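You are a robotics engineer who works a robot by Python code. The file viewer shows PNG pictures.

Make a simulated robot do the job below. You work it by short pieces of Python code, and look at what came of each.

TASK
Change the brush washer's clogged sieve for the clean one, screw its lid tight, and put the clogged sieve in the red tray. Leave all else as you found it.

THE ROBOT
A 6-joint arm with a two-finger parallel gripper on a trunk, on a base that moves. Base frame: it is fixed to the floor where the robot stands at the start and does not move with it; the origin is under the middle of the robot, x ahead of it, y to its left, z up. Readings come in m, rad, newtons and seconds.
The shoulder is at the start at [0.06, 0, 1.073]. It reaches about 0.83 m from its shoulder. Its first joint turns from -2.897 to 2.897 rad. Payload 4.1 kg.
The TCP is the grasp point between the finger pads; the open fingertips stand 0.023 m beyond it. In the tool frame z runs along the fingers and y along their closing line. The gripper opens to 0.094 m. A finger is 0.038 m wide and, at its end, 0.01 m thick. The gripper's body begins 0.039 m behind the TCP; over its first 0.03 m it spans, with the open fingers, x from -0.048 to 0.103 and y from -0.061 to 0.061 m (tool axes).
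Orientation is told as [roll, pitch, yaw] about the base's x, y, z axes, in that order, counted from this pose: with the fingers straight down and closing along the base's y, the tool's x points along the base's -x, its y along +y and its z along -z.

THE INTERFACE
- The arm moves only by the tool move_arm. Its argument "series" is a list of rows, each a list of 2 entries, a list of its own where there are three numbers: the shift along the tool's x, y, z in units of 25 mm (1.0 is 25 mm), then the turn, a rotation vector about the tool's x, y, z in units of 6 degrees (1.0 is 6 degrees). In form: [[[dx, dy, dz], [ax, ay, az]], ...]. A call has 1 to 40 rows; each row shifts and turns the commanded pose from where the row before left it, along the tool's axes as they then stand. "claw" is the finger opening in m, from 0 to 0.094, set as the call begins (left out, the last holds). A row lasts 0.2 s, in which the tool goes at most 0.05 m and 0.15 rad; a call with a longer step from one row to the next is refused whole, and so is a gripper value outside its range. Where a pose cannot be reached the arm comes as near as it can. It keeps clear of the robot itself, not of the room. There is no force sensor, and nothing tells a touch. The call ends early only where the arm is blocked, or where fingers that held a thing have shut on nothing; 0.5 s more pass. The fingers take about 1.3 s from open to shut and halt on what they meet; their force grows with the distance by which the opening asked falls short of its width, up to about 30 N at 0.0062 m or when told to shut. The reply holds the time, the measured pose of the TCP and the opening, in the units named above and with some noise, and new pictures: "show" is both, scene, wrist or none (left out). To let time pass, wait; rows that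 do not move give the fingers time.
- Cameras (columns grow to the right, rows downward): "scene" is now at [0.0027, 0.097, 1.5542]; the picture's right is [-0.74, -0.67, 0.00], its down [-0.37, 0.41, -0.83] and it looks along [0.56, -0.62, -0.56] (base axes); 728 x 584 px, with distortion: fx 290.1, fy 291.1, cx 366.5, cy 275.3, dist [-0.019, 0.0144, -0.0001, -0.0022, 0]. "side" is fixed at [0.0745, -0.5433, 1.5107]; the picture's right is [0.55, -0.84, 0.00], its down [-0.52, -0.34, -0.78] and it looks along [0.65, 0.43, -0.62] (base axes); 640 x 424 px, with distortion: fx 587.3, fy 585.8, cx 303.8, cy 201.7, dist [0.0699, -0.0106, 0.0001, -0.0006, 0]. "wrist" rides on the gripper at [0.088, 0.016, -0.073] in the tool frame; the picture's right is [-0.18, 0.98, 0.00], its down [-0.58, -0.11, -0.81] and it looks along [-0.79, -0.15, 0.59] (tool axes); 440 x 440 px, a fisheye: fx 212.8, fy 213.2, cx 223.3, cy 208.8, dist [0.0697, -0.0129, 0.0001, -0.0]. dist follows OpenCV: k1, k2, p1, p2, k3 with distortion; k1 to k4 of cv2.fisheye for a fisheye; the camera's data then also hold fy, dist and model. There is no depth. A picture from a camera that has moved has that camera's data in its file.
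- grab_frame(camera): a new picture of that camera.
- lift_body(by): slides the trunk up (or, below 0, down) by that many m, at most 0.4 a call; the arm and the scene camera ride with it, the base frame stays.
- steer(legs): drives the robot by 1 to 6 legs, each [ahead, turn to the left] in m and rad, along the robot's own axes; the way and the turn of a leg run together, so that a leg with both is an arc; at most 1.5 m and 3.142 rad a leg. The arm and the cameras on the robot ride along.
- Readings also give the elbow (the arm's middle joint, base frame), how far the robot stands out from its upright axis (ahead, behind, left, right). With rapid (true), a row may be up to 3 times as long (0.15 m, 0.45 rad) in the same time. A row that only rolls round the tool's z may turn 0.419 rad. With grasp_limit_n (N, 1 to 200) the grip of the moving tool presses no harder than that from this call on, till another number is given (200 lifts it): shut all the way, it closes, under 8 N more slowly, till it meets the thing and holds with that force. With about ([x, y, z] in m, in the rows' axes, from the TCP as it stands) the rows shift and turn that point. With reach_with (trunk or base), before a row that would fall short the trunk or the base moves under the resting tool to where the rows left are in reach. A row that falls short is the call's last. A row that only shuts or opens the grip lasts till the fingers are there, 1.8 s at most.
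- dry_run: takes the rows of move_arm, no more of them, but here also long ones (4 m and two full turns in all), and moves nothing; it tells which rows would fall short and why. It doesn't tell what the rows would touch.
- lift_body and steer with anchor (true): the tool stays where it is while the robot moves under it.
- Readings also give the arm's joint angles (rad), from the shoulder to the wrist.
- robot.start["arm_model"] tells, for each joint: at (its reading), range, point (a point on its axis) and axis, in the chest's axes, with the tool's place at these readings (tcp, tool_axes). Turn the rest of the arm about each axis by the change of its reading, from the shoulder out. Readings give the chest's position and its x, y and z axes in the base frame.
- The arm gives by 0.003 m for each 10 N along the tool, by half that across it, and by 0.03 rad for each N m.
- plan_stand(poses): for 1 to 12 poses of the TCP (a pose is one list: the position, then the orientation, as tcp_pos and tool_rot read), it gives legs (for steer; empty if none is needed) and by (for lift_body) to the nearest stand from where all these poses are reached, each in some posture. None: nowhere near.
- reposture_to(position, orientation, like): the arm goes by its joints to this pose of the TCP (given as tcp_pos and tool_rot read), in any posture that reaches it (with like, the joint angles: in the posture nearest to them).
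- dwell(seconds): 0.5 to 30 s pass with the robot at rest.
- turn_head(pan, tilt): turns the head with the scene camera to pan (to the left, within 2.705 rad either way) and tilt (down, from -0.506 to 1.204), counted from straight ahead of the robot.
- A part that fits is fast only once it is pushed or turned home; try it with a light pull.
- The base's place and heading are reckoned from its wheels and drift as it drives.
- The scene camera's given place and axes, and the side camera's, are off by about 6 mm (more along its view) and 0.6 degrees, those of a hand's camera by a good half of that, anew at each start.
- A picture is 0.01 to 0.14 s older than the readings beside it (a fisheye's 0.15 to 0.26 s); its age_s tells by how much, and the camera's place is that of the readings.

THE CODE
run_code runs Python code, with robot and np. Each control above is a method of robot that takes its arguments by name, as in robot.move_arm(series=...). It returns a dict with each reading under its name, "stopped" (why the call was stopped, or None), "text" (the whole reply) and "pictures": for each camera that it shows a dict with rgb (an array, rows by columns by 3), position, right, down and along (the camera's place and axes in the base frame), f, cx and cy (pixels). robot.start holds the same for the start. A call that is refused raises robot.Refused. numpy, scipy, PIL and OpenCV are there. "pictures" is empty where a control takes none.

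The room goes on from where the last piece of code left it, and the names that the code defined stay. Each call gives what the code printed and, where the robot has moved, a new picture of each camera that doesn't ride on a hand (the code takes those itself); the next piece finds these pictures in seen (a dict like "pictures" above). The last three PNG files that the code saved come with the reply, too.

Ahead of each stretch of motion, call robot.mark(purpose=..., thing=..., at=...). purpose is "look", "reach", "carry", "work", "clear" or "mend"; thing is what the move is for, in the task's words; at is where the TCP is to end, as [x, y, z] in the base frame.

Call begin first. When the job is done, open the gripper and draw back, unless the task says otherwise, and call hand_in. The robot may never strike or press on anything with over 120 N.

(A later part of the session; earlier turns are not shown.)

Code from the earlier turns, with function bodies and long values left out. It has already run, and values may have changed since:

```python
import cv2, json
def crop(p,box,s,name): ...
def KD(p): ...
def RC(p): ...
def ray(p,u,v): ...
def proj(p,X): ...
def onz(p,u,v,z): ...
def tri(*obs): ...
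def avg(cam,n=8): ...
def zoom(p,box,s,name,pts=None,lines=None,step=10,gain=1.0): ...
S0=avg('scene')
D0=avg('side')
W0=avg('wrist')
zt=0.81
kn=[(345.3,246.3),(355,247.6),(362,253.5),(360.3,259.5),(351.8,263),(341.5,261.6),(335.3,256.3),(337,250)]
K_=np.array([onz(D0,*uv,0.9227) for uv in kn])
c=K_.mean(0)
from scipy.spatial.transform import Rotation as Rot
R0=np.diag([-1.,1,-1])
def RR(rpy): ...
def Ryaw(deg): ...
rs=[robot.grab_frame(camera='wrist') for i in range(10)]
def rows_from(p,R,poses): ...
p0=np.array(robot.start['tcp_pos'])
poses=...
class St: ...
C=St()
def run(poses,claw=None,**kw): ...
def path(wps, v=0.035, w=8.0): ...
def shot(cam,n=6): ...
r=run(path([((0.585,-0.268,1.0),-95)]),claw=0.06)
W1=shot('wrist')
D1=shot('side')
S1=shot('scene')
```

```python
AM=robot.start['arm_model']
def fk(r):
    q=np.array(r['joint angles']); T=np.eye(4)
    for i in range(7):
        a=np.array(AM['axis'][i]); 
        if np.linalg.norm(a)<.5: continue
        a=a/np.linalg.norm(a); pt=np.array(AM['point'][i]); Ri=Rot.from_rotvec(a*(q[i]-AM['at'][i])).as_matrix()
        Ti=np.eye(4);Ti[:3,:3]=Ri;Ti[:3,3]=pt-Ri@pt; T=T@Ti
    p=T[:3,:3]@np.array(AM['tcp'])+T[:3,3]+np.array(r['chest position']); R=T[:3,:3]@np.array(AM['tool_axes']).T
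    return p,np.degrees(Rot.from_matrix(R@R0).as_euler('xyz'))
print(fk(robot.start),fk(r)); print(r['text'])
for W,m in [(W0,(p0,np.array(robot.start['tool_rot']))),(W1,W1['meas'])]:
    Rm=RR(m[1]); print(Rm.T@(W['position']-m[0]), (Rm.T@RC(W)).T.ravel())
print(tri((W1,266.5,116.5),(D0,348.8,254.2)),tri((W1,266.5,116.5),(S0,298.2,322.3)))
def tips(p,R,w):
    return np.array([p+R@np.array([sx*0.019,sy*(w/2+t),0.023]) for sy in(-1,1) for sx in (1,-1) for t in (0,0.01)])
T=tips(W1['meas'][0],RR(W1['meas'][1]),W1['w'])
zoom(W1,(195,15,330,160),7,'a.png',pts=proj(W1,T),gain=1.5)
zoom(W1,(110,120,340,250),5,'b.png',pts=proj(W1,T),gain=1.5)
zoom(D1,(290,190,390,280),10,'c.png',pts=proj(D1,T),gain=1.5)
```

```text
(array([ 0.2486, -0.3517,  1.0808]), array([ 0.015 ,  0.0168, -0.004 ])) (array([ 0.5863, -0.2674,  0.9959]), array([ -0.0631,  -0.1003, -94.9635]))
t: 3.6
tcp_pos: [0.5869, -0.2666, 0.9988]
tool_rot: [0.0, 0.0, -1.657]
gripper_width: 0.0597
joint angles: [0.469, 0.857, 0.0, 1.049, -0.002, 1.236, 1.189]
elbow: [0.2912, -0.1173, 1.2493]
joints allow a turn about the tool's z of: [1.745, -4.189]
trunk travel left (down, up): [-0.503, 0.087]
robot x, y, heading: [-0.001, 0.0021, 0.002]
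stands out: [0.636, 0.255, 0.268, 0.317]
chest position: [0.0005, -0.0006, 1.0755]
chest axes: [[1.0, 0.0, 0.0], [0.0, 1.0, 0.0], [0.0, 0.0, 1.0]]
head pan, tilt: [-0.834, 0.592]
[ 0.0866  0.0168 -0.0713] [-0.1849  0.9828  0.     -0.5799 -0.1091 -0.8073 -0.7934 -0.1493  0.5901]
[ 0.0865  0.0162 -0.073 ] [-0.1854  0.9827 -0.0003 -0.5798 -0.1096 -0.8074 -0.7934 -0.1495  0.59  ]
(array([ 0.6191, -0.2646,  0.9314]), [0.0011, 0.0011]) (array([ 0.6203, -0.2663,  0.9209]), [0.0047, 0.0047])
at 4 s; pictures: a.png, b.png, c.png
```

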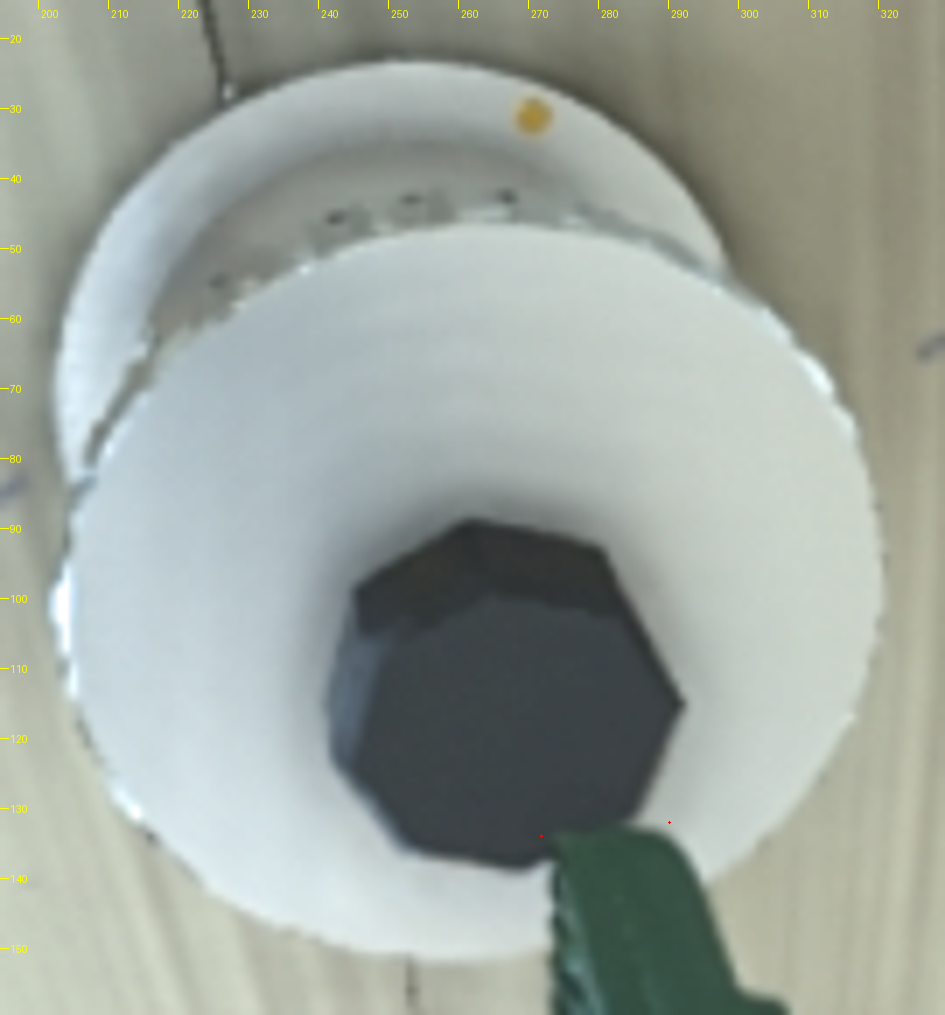

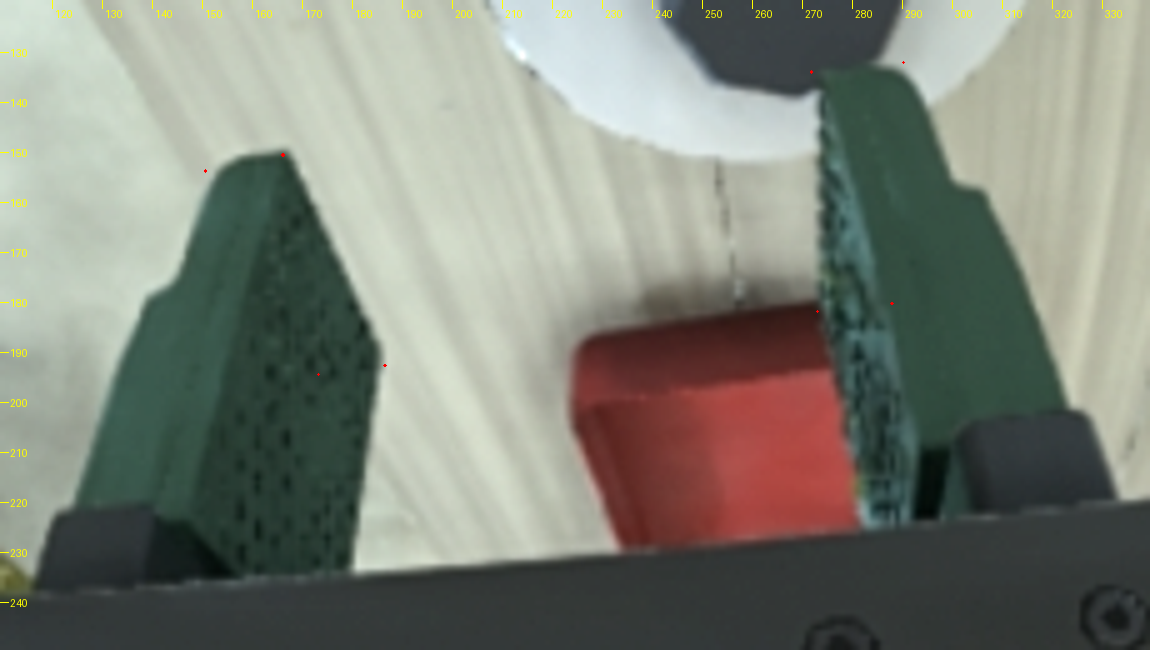

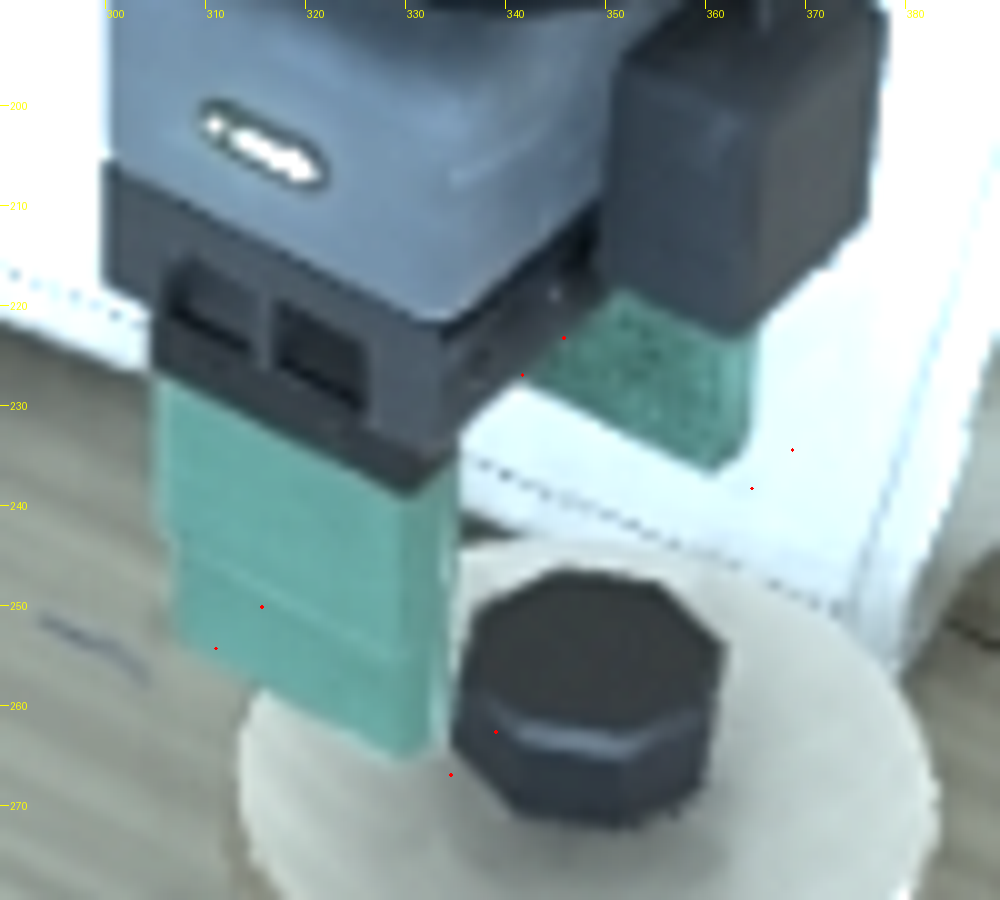

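```python
r=run(path([((0.619,-0.267,0.972),-159)]))
print(fk(r))
W2=shot('wrist'); D2=shot('side'); S2=shot('scene')
T=tips(W2['meas'][0],RR(W2['meas'][1]),W2['w'])
zoom(W2,(130,20,300,190),6,'a.png',pts=proj(W2,T),gain=1.3)
zoom(D2,(300,200,400,290),10,'b.png',pts=proj(D2,T),gain=1.5)
zoom(D2,(98,195,170,260),14,'c.png',gain=1.2)
```

```text
cmd [ 0.619 -0.267  0.972] -159.0 | meas [ 0.6221 -0.2673  0.9712] [   0.     -0.23 -159.05] w 0.0597 q [0.443, 1.04, 0.0, 0.799, -0.003, 1.306, 2.334] chest [0.0007, -0.0008, 1.0755] t 5.6 stopped None
(array([ 0.6219, -0.2676,  0.968 ]), array([  -0.019 ,   -0.2595, -159.0703]))
at 6 s; pictures: scene, side, a.png, b.png, c.png
```

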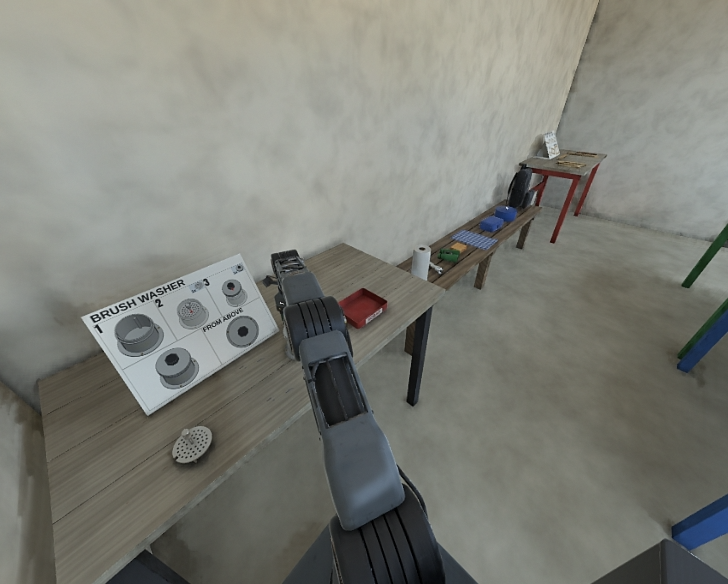

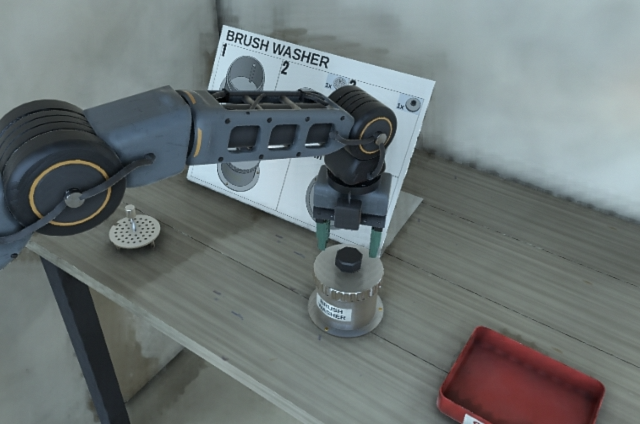

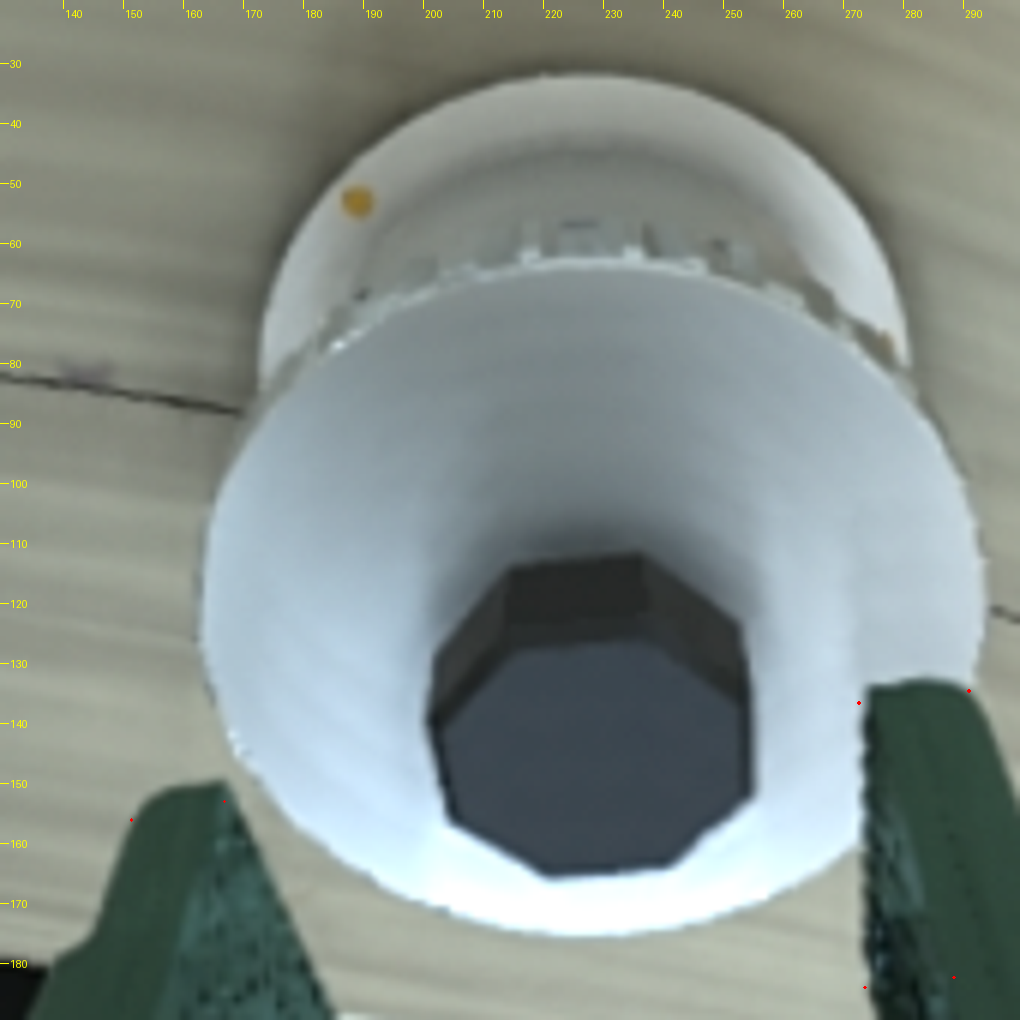

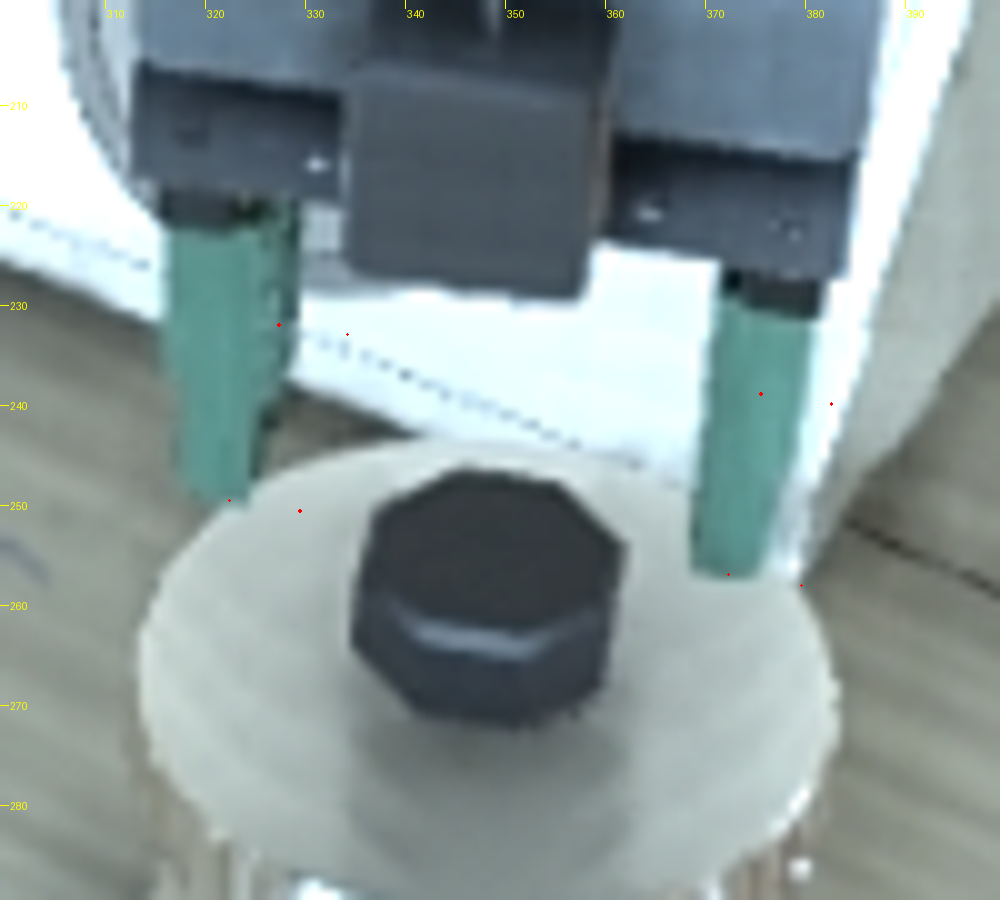

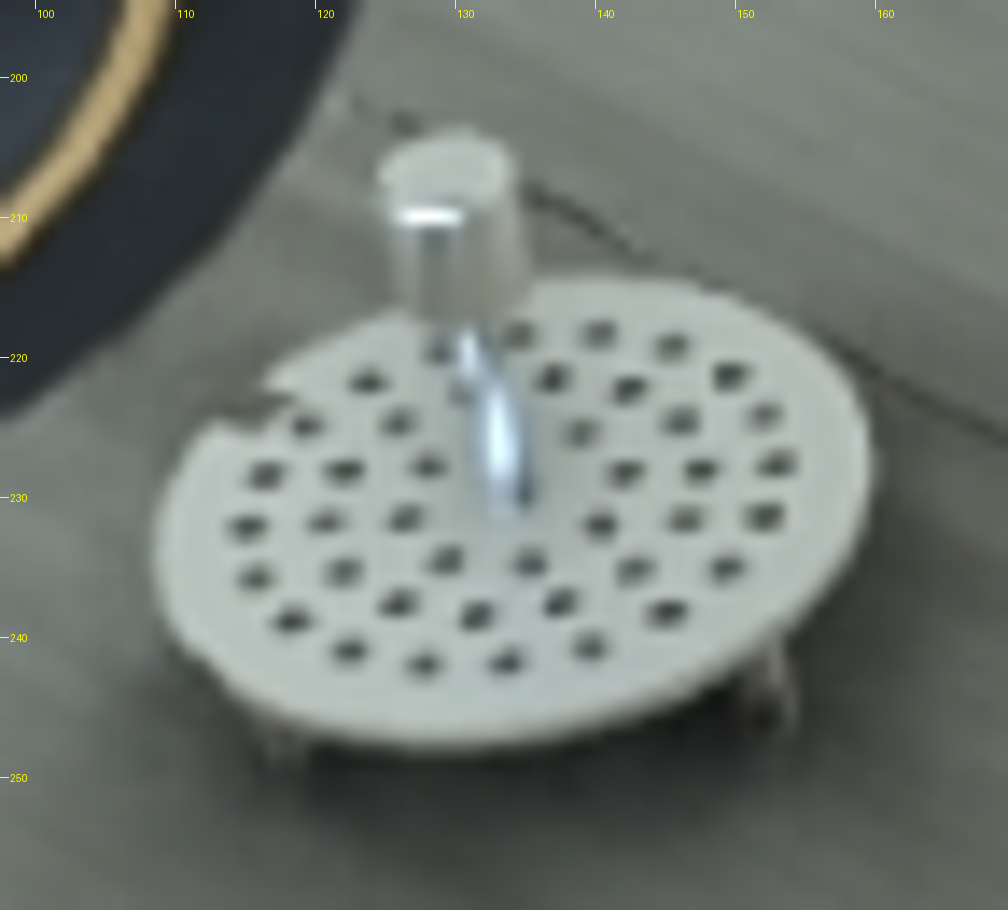

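```python
from scipy.optimize import least_squares
DZ=np.array([0,0,0.0032])
def toolpose(r):
    p,e=fk(r); return p+DZ,RR(np.radians(e))
W0['tool']=toolpose(robot.start);W1['tool']=D1['tool']=toolpose(C.log[0][2]);W2['tool']=D2['tool']=toolpose(C.log[1][2])
W0['id']=0;W1['id']=D1['id']=1;W2['id']=D2['id']=2;W0['w']=0.0941
for p in (D0,D1,D2): p['cam']='side'
for p in (S0,S1,S2): p['cam']='scene'
for p in (W0,W1,W2): p['cam']='wrist'
Rw0=RC(dict(right=[-0.1851,0.9827,0],down=[-0.5799,-0.1093,-0.8073],along=[-0.7934,-0.1494,0.59])); tw0=np.array([0.088,0.016,-0.073])
PAR={}  # name:(init,sigma)
def par(n,v,s=None): PAR[n]=(np.atleast_1d(np.array(v,float)),s)
par('wt',[0,0,0],0.003);par('wr',[0,0,0],0.005);par('sidet',[0,0,0],0.006);par('sider',[0,0,0],0.009);par('scenet',[0,0,0],0.006);par('scener',[0,0,0],0.009)
for i in range(3): par('tp%d'%i,[0,0,0],0.0004);par('tr%d'%i,[0,0,0],0.001)
def tool(x,p):
    a,R=p['tool']; i=p.get('id')
    if 'tp%s'%i in x: return a+x['tp%d'%i],Rot.from_rotvec(x['tr%d'%i]).as_matrix()@R
    return a,R
def cam(x,p):
    q=dict(p)
    if p['cam']=='wrist':
        a,R=tool(x,p); pos=a+R@(tw0+x['wt']); M=R@Rot.from_rotvec(x['wr']).as_matrix()@Rw0
    else:
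        b=D0 if p['cam']=='side' else p
        pos=b['position']+x[p['cam']+'t']; M=Rot.from_rotvec(x[p['cam']+'r']).as_matrix()@RC(b)
    q['position']=pos;q['right'],q['down'],q['along']=M.T; return q
par('c',[0.62,-0.266]);par('zk',0.928);par('rk',0.0185);par('ak',0.0);par('zkb',0.91);par('zl',0.9);par('rl',0.051);par('zt',0.815);par('rf',0.059);par('rs',0.053);par('as',1.0);par('fl',0.002,0.001)
par('fw',0.019,0.0005);par('fz',0.023,0.0005);par('fo',0,0.0005)
def pol(c,r,a,z): return np.array([c[0]+r*np.cos(a),c[1]+r*np.sin(a),z],float)
def kv(x,k,z='zk'): return pol(x['c'],x['rk'][0],x['ak'][0]+np.radians(k),x[z][0])
def tip(x,p,sx,sy,t=0):
    a,R=tool(x,p); return a+R@np.array([sx*x['fw'][0],sy*(p['w']/2+t+x['fo'][0]),x['fz'][0]])
OBS=[];CIR=[]
def ob(p,f,u,v,s=0.6): OBS.append((p,f,np.array([u,v]),s))
def ci(p,f,pts,s=0.6): CIR.append((p,f,pts,s))
X={k:v[0] for k,v in PAR.items()}
def addknob(p,pts,z='zk',s=0.7):
    for uv in pts:
        k=min(range(0,360,45),key=lambda k:np.linalg.norm(proj(cam(X,p),kv(X,k,z))[0]-proj(cam(X,p),[*X['c'],X[z][0]])[0]-(np.array(uv)-p['kc'+z])))
        ob(p,lambda x,k=k:kv(x,k,z),*uv,s)
W2['kczk']=(228,146);W2['kczkb']=(227,132);W1['kczk']=(269,119);W1['kczkb']=(265,108);D0['kczk']=(348.8,254.2)
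addknob(W2,[(215,127.7),(238,126),(254.6,136),(255.2,152),(241,164),(221,166),(204,157),(203,141)][:7])
addknob(W2,[(214.3,113.7),(236.5,111.3),(253,123.3),(201.5,128.7)],'zkb')
addknob(W1,[(264.5,99.3),(283.3,102.3),(292.3,115),(269.5,139),(252,136)])
addknob(W1,[(261.7,88.4),(280.8,92.7),(245.2,98.8)],'zkb')
addknob(D0,kn)
ob(W1,lambda x:tip(x,W1,1,-1),167,149.3);ob(W1,lambda x:tip(x,W1,-1,-1),185.7,189.5,1);ob(W1,lambda x:tip(x,W1,1,1),273.6,133.7)
ob(D1,lambda x:tip(x,D1,-1,1),360.5,237);ob(D2,lambda x:tip(x,D2,-1,-1),368.4,257);ob(D2,lambda x:tip(x,D2,-1,1),324.4,250.5)
ob(D1,lambda x:tip(x,D1,-1,-1,0.007),330,265.5,1)
sc=lambda k:(lambda x:pol(x['c'],x['rs'][0],x['as'][0]+np.radians(k),x['zt'][0]+x['fl'][0]+0.001))
ob(W1,sc(0),270.7,31.1,.4);ob(W2,sc(-120),189.2,53,.4);ob(D0,sc(-120),379.9,308.3,.4);ob(D0,sc(120),326,328.3,.4)
lid=lambda x:(x['c'],x['rl'][0],x['zl'][0]); fla=lambda x:(x['c'],x['rf'][0],x['zt'][0]+x['fl'][0])
ci(W2,lid,[(226,175.6),(200,171.3),(180,159),(163.2,120),(166,100),(226,63),(250,172),(270,162),(293,120),(285,92)],1)
ci(W1,lid,[(260,152),(240,149.5),(220,139),(204.5,100),(265,46.3),(290,50.7),(320.3,98),(310,126)],1)
ci(D0,lid,[(313.3,266),(383.3,269),(348,243.3),(348,292)],.8)
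ci(W2,fla,[(227,31.6),(200,38.7),(180,57),(172.6,78),(250,36.3),(270,52.5),(280.5,75)])
ci(W1,fla,[(254,23.2),(230,28),(210,44),(202.2,68),(280,31),(295,46.5)])
ci(D0,fla,[(307.3,307),(383,309),(345,336.6)])
def pt(n,obs,s=0.8,z=None):
    v=tri(*obs)[0]
    if z is None: par(n,v); f=lambda x:x[n]
    else: par(n,v[:2]); f=lambda x:np.array([*x[n],x[z][0]])
    for p,u,w in obs: ob(p,f,u,w,s)
pt('stl',[(D0,222.8,24.5),(S0,81.3,316.6)]);pt('str',[(D0,435,80.7),(S0,239.5,253.1)]);pt('sbl',[(D0,186.5,177),(S0,147.8,414.5),(W0,398.3,213)],1.2)
pt('sbr',[(D0,379,256),(S0,278.6,330.5),(W1,354,55.5)],1.2)
pt('m1',[(W1,195,85),(D0,319,337),(S0,315,358)],1,'zt')
ob(S0,lambda x:np.array([*x['c'],x['zk'][0]]),298.2,322.3);ob(S0,lambda x:np.array([*x['c'],x['zl'][0]]),298.6,328.2)
par('sc',[0.555,0.11]);par('zsk',0.883);par('zsd',0.833)
for p,u,v in [(W0,422.3,197.3),(S0,185.0,431.7),(D2,129.3,206.6)]: ob(p,lambda x:np.array([*x['sc'],x['zsk'][0]]),u,v)
for p,u,v in [(W0,414.5,182),(S0,191.6,443.4),(D2,133.9,229.7)]: ob(p,lambda x:np.array([*x['sc'],x['zsd'][0]]),u,v)
pt('notch',[(W0,425.2,180.4),(S0,175.5,457.6),(D2,115.5,223.7)])
def solve(verbose=True):
    global X
    names=list(PAR); sl={};i=0
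    for n in names: sl[n]=slice(i,i+len(PAR[n][0])); i+=len(PAR[n][0])
    def res(v,split=False):
        x={n:v[sl[n]] for n in names}; out=[]; cs={}
        def gc(p):
            if id(p) not in cs: cs[id(p)]=cam(x,p)
            return cs[id(p)]
        for p,f,uv,s in OBS: out.append((proj(gc(p),f(x))[0]-uv)/s)
        for p,f,pts,s in CIR:
            c,rr,z=f(x); q=gc(p)
            if not isinstance(pts,dict): pass
            K,D=KD(q); a=np.array(pts,float)[:,None,:]
            n=(cv2.fisheye.undistortPoints(a,K,D) if q['model']=='fisheye' else cv2.undistortPoints(a,K,D))[:,0]
            d=np.c_[n,np.ones(len(n))]@RC(q).T; Q=q['position']+d*((z-q['position'][2])/d[:,2])[:,None]
            out.append((np.linalg.norm(Q[:,:2]-c,axis=1)-rr)*q['f']/np.linalg.norm(Q-q['position'],axis=1)/s)
        if split: return out
        for n in names:
            if PAR[n][1] is not None: out.append((x[n]-PAR[n][0])/PAR[n][1])
        return np.concatenate(out)
    v0=np.concatenate([X.get(n,PAR[n][0]) for n in names])
    s=least_squares(res,v0,x_scale=0.001,loss='soft_l1',f_scale=2,max_nfev=30)
    X={n:s.x[sl[n]] for n in names}; sd=np.sqrt(np.diag(np.linalg.pinv(s.jac.T@s.jac)))
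    if verbose:
        for n in names:
            if not n.startswith('tr'): print(n,X[n],'+-',sd[sl[n]])
    print('cost',s.cost,len(s.fun),[ (i,o.round(1)) for i,o in enumerate(res(s.x,True)) if np.abs(o).max()>2])
solve()
```

```text
wt [-0.0007 -0.0009 -0.0019] +- [0.0009 0.0005 0.001 ]
wr [-0.0016 -0.0001 -0.0079] +- [0.0023 0.0034 0.0035]
sidet [-0.0008 -0.0041  0.0018] +- [0.0039 0.0037 0.0043]
sider [-0.0013  0.0012 -0.0068] +- [0.0036 0.0045 0.0052]
scenet [ 0.0022 -0.0031  0.0021] +- [0.0044 0.0053 0.0052]
scener [-0.001  -0.0089 -0.0134] +- [0.0049 0.0054 0.0056]
tp0 [-0.0001 -0.     -0.0001] +- [0.0004 0.0004 0.0004]
tp1 [ 0.0005  0.0001 -0.0003] +- [0.0004 0.0003 0.0004]
tp2 [-0.0004 -0.      0.0004] +- [0.0004 0.0003 0.0004]
c [ 0.6204 -0.2713] +- [0.0005 0.0004]
zk [0.9285] +- [0.001]
rk [0.0191] +- [0.0002]
ak [-0.063] +- [0.0086]
zkb [0.9125] +- [0.0011]
zl [0.9058] +- [0.0011]
rl [0.0503] +- [0.0004]
zt [0.8163] +- [0.0017]
rf [0.0578] +- [0.0004]
rs [0.0525] +- [0.0005]
as [1.0144] +- [0.0105]
fl [0.0017] +- [0.0009]
fw [0.0187] +- [0.0004]
fz [0.0231] +- [0.0005]
fo [0.0003] +- [0.0003]
stl [0.8848 0.154  1.0851] +- [0.0052 0.0034 0.0033]
str [ 0.8944 -0.2635  1.0823] +- [0.0051 0.0023 0.0032]
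sbl [0.7323 0.1518 0.8295] +- [0.0052 0.0037 0.0047]
sbr [ 0.7454 -0.2647  0.8208] +- [0.0027 0.0015 0.0039]
m1 [ 0.5506 -0.2683] +- [0.0012 0.0011]
sc [0.5534 0.105 ] +- [0.0028 0.0025]
zsk [0.8972] +- [0.0026]
zsd [0.8471] +- [0.0028]
notch [0.5469 0.1426 0.8485] +- [0.0033 0.003  0.0033]
cost 904.4647054641772 202 [(1, array([-1.8, -2.9])), (6, array([2.3, 1.4])), (9, array([-2.1, -0.4])), (11, array([ 1.5, -3.2])), (13, array([-0.7,  2.4])), (31, array([-74.1, -13.3])), (32, array([71. ,  7.9])), (34, array([-2.3, -0.1])), (35, array([213.7,  52.6]))]
at 6 s; pictures: none, as the robot has not moved
```

```python
OBS[31]=(D2,lambda x:tip(x,D2,-1,1),np.array([368.4,257]),.6);OBS[32]=(D2,lambda x:tip(x,D2,-1,-1),np.array([324.4,250.5]),.6)
OBS[35]=(W2,sc(0),np.array([189.2,53]),.4)
solve()
def circ(c,r,z,n=60): return np.array([pol(c,r,a,z) for a in np.linspace(0,2*np.pi,n+1)])
def overlay(p):
    q=cam(X,p); return [proj(q,circ(*lid(X))),proj(q,circ(*fla(X))),proj(q,[kv(X,k) for k in range(0,361,45)]),proj(q,[kv(X,k,'zkb') for k in range(0,361,45)])]
zoom(W2,(130,20,300,190),6,'a.png',lines=overlay(W2),gain=1.3)
zoom(W1,(195,15,330,160),7,'b.png',lines=overlay(W1),gain=1.5)
zoom(D0,(295,230,400,345),9,'c.png',lines=overlay(D0),gain=1.3)
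```

```text
wt [-0.     -0.0006 -0.0029] +- [0.0009 0.0005 0.001 ]
wr [ 0.0005 -0.0009 -0.0072] +- [0.0022 0.0032 0.0034]
sidet [-0.0001 -0.0012  0.0029] +- [0.0039 0.0035 0.0043]
sider [-0.0028  0.0021 -0.0089] +- [0.0034 0.0044 0.0051]
scenet [ 0.0028 -0.0026  0.0025] +- [0.0045 0.0052 0.0052]
scener [-0.001  -0.009  -0.0138] +- [0.0048 0.0054 0.0055]
tp0 [-0.     -0.     -0.0001] +- [0.0004 0.0004 0.0004]
tp1 [ 0.0008  0.     -0.0001] +- [0.0005 0.0003 0.0004]
tp2 [-0.0008  0.      0.0002] +- [0.0005 0.0003 0.0004]
c [ 0.6205 -0.271 ] +- [0.0006 0.0004]
zk [0.9293] +- [0.0009]
rk [0.0191] +- [0.0002]
ak [-0.0633] +- [0.0085]
zkb [0.9133] +- [0.001]
zl [0.9067] +- [0.001]
rl [0.0503] +- [0.0004]
zt [0.8176] +- [0.0016]
rf [0.0578] +- [0.0004]
rs [0.0528] +- [0.0005]
as [0.9889] +- [0.0077]
fl [0.0017] +- [0.0009]
fw [0.0186] +- [0.0003]
fz [0.0231] +- [0.0005]
fo [0.0009] +- [0.0003]
stl [0.8862 0.1543 1.0848] +- [0.0052 0.0034 0.0033]
str [ 0.8944 -0.2632  1.0828] +- [0.0051 0.0022 0.0031]
sbl [0.7335 0.152  0.8293] +- [0.0052 0.0037 0.0047]
sbr [ 0.7456 -0.2645  0.8216] +- [0.0028 0.0014 0.0038]
m1 [ 0.5507 -0.2679] +- [0.0012 0.0011]
sc [0.5543 0.1054] +- [0.0027 0.0025]
zsk [0.8974] +- [0.0026]
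zsd [0.8472] +- [0.0028]
notch [0.5479 0.143  0.8485] +- [0.0032 0.003  0.0032]
cost 63.786173876649364 202 [(1, array([-1.7, -2.7])), (6, array([2.4, 1.5])), (10, array([2.1, 0.1])), (11, array([ 1.1, -3.2])), (13, array([-1. ,  2.4]))]
at 6 s; pictures: a.png, b.png, c.png
```

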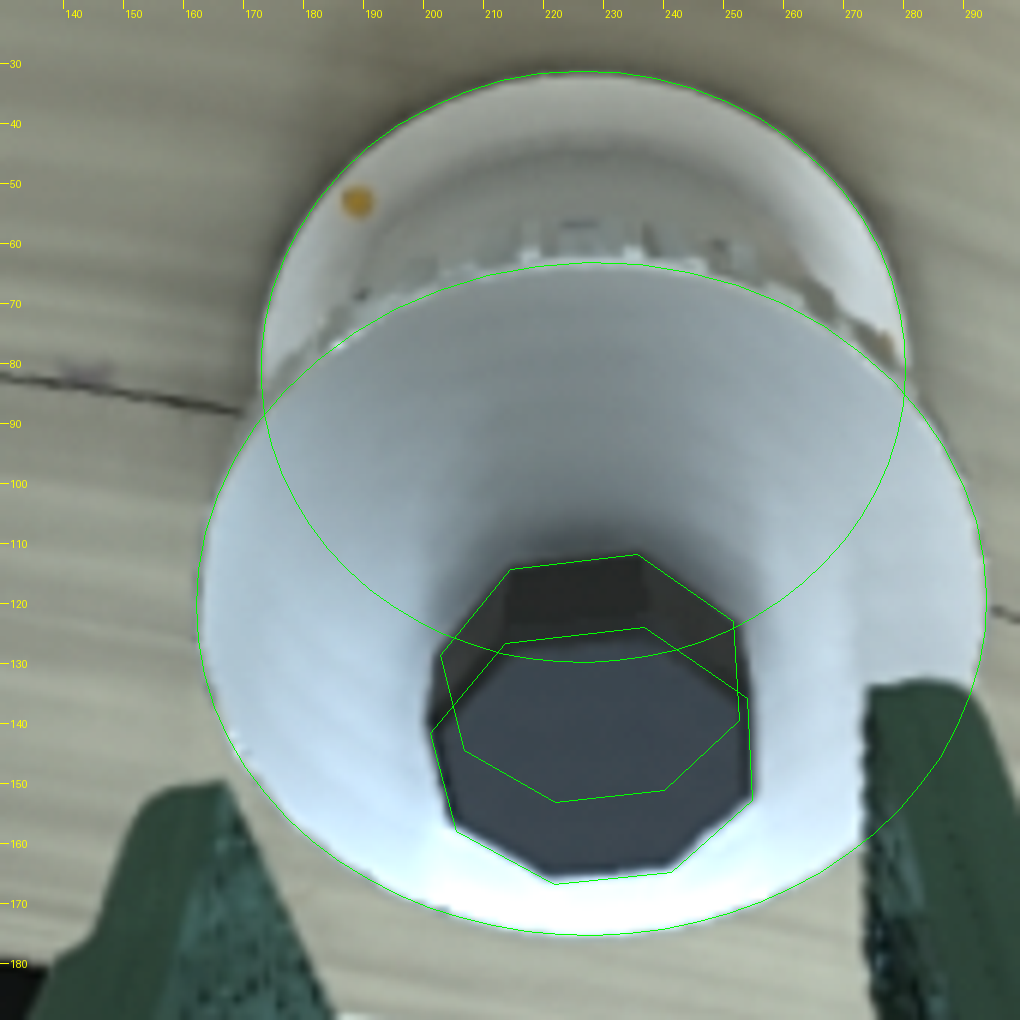

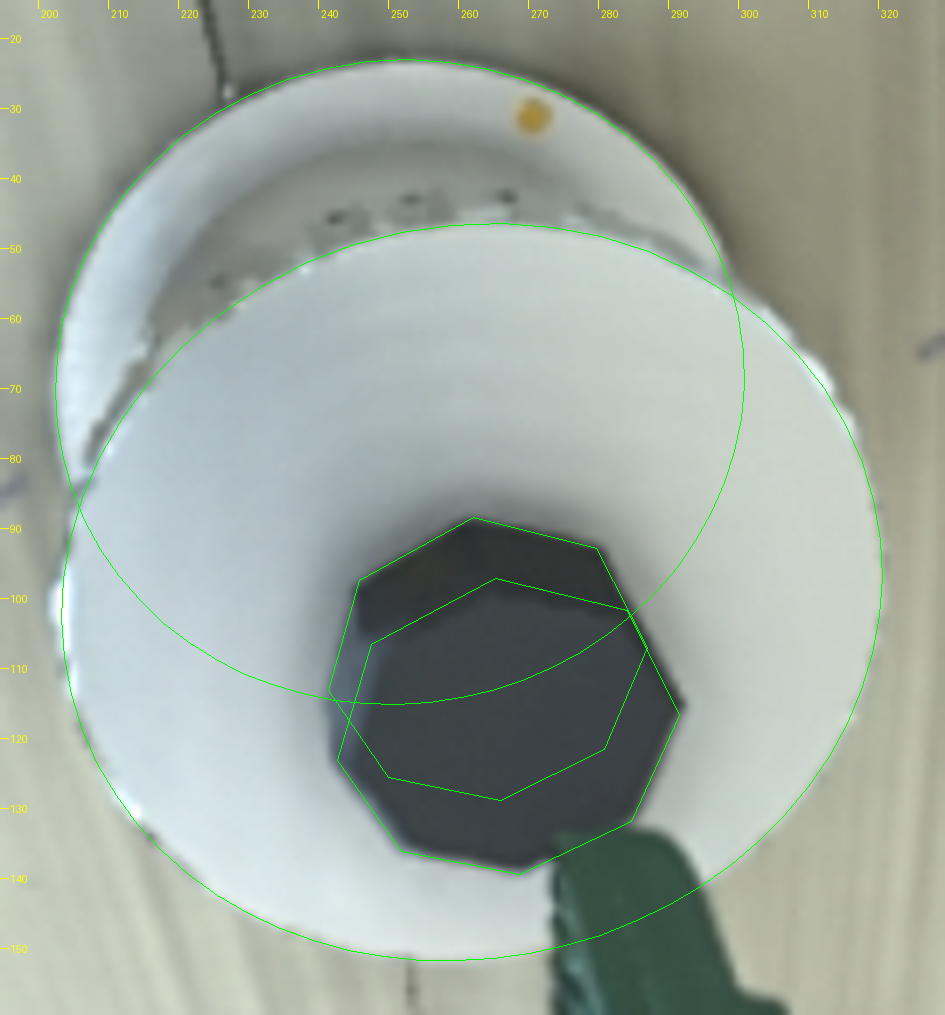

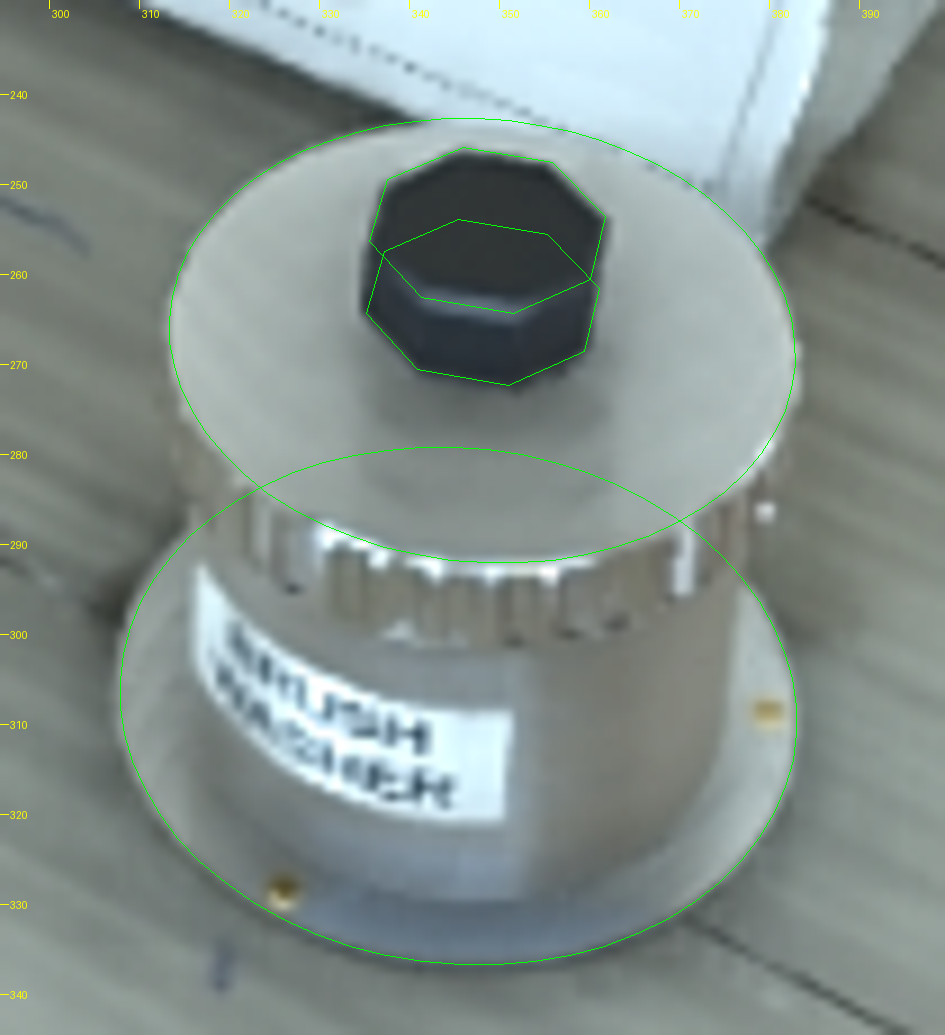

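```python
OFF=np.array([0.002,-0.0002,-0.0008])
def cm(x,y,z): return np.array([x,y,z])-OFF
cx,cy=0.6205,-0.271
robot.mark(purpose='reach',thing="brush washer's lid",at=[cx,cy,0.9335])
r=run(path([(cm(cx,cy,0.955),-161,0.012),(cm(cx,cy,0.9335),-161,0.009)]))
print(toolpose(r)[0],fk(r)[1])
NID=[3]
def shots(cams=('wrist','side')):
    out=[]
    for c in cams:
        p=shot(c); p['cam']=c; p['tool']=toolpose(C.r); p['id']=NID[0]; out.append(p)
    NID[0]+=1; return out
W3,D3=shots()
r=run([(C.p,C.yaw)],claw=0.0)
print(toolpose(r)[0],fk(r)[1]); print(r['text'])
W4,D4=shots()
zoom(W3,(130,60,310,240),5.5,'a.png',lines=overlay(W3),gain=1.3)
zoom(W4,(130,60,310,240),5.5,'b.png',lines=overlay(W4),gain=1.3)
zoom(D4,(295,230,400,345),9,'c.png',gain=1.3)
```

```text
cmd [ 0.6185 -0.2708  0.9343] -161.0 | meas [ 0.6184 -0.2707  0.9325] [  -0.06   -0.17 -161.  ] w 0.0597 q [0.449, 1.08, 0.0, 0.836, -0.003, 1.227, 2.36] chest [0.0004, -0.0006, 1.0755] t 7.1 stopped None
[ 0.62   -0.2708  0.9341] [   0.0654   -0.1755 -160.8906]
cmd [ 0.6185 -0.2708  0.9343] -161.0 | meas [ 0.6185 -0.2707  0.932 ] [  -0.06   -0.17 -161.  ] w 0.0383 q [0.449, 1.082, 0.0, 0.834, -0.002, 1.229, 2.36] chest [0.0005, -0.0006, 1.0755] t 8.0 stopped None
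[ 0.62   -0.2706  0.9335] [  -0.0536   -0.2189 -160.9099]
t: 8.0
tcp_pos: [0.6185, -0.2707, 0.932]
tool_rot: [-0.001, -0.003, -2.81]
gripper_width: 0.0383
joint angles: [0.449, 1.082, 0.0, 0.834, -0.002, 1.229, 2.36]
elbow: [0.3237, -0.1263, 1.1913]
joints allow a turn about the tool's z of: [0.524, -5.236]
trunk travel left (down, up): [-0.503, 0.087]
robot x, y, heading: [-0.001, 0.0021, 0.002]
stands out: [0.734, 0.255, 0.268, 0.324]
chest position: [0.0005, -0.0006, 1.0755]
chest axes: [[1.0, 0.0, 0.0], [0.0, 1.0, 0.0], [0.0, 0.0, 1.0]]
head pan, tilt: [-0.834, 0.592]
at 8 s; pictures: scene, side, a.png, b.png, c.png
```

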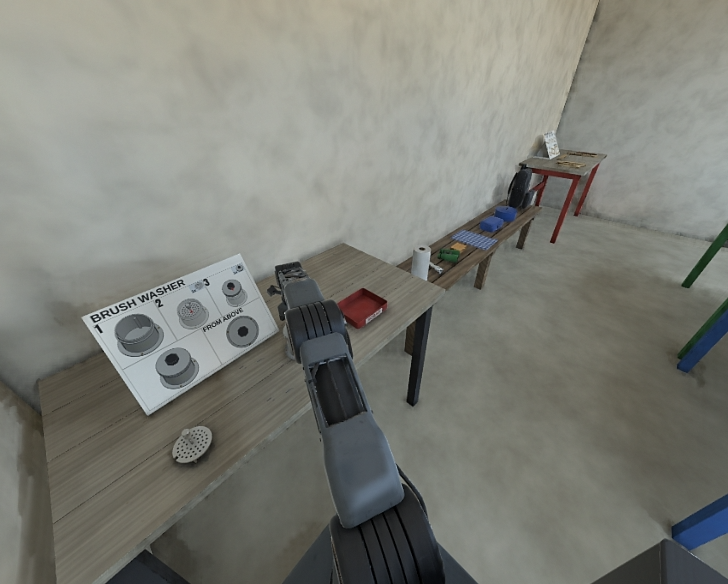

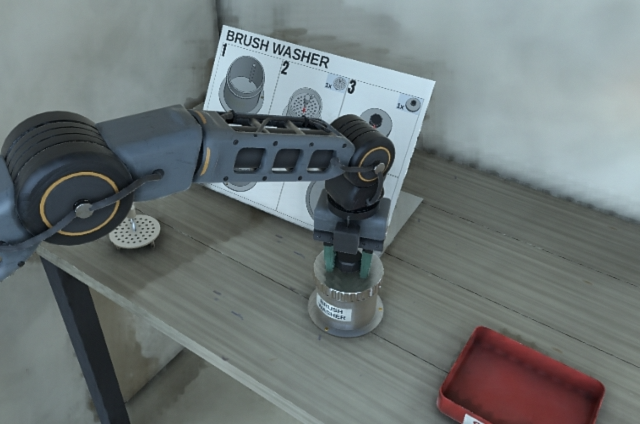

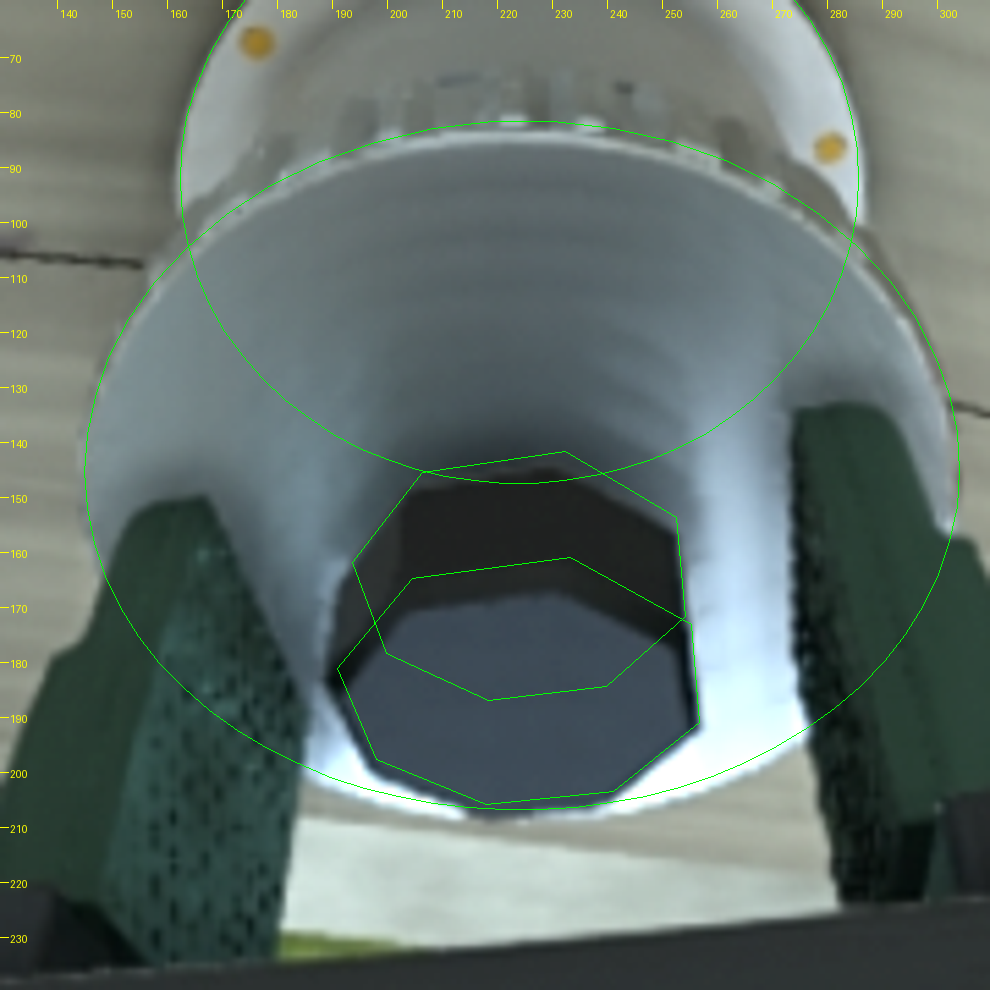

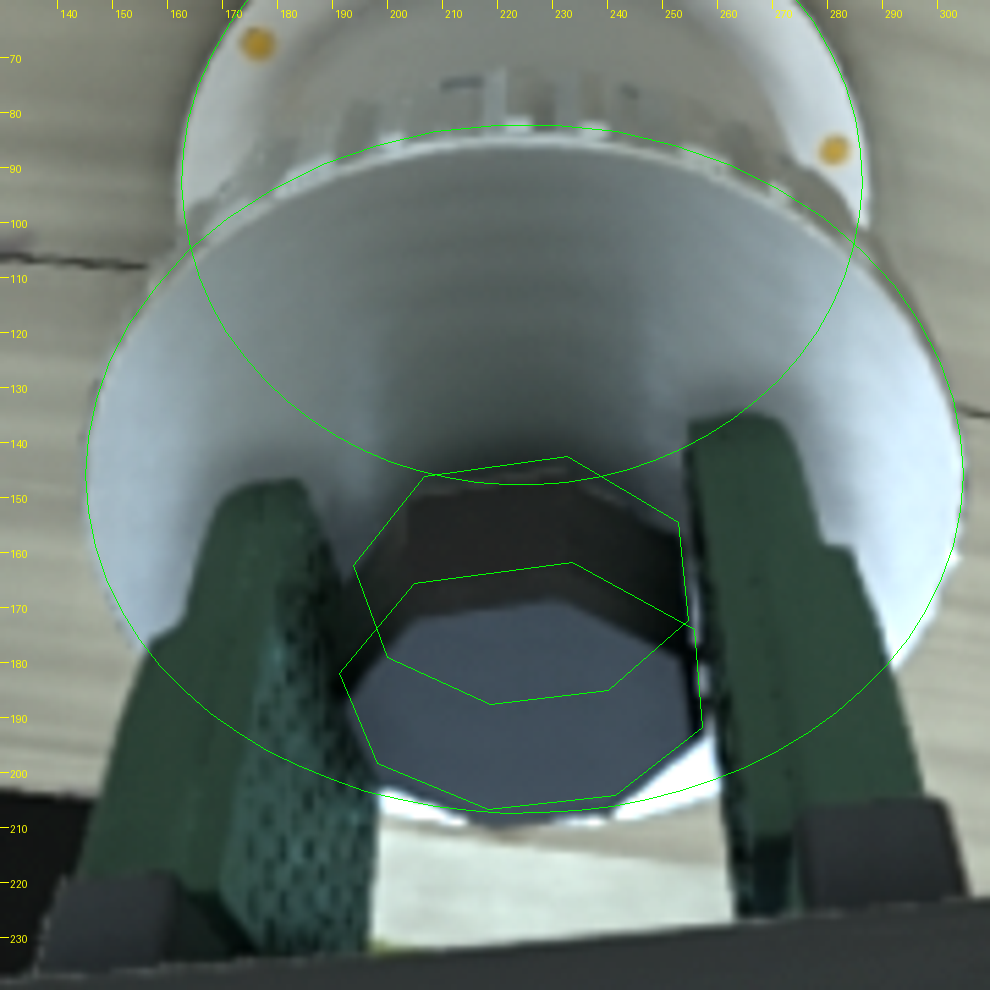

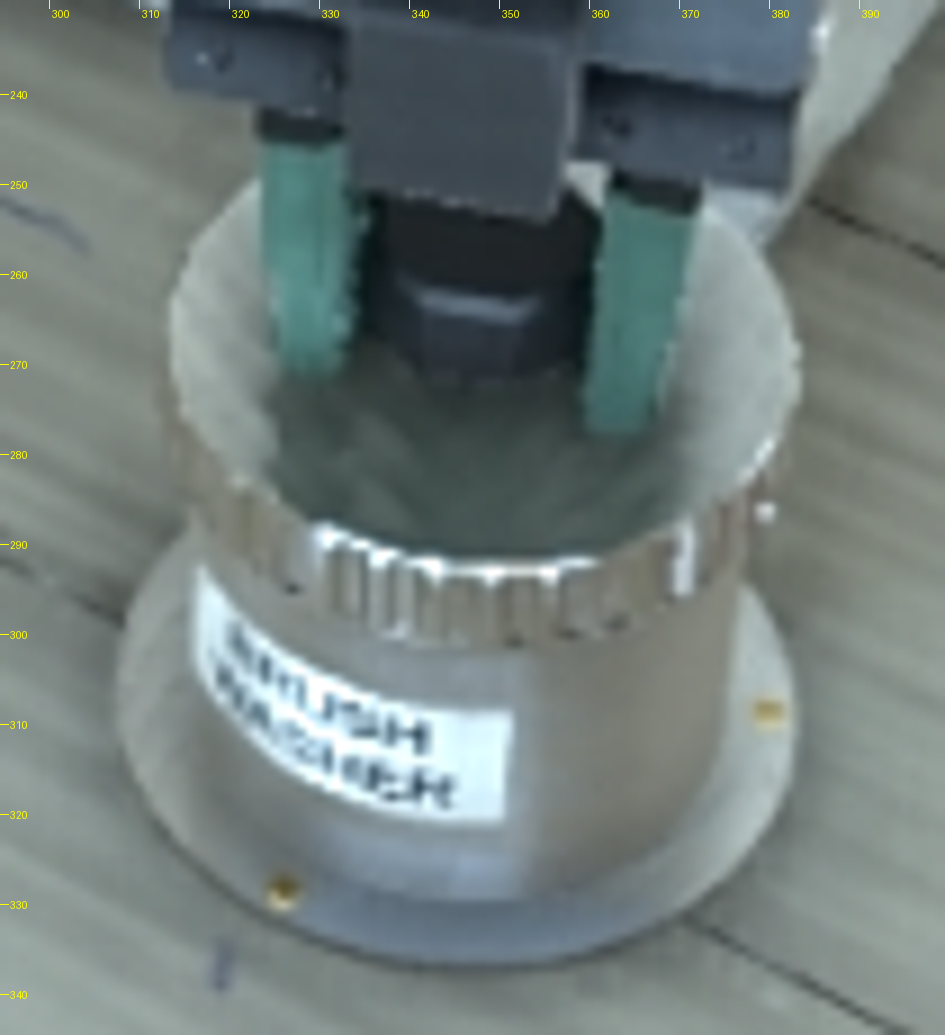

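```python
def gam(p,g=0.55):
    q=dict(p); q['rgb']=(255*(p['rgb']/255.)**g).astype(np.uint8); return q
zoom(gam(W3),(175,130,275,220),10,'a.png',step=5)
zoom(gam(W2),(190,100,270,175),12,'b.png',step=5)
zoom(gam(W3,0.8),(135,20,315,170),5.5,'c.png')
```

```text
at 8 s; pictures: a.png, b.png, c.png
```

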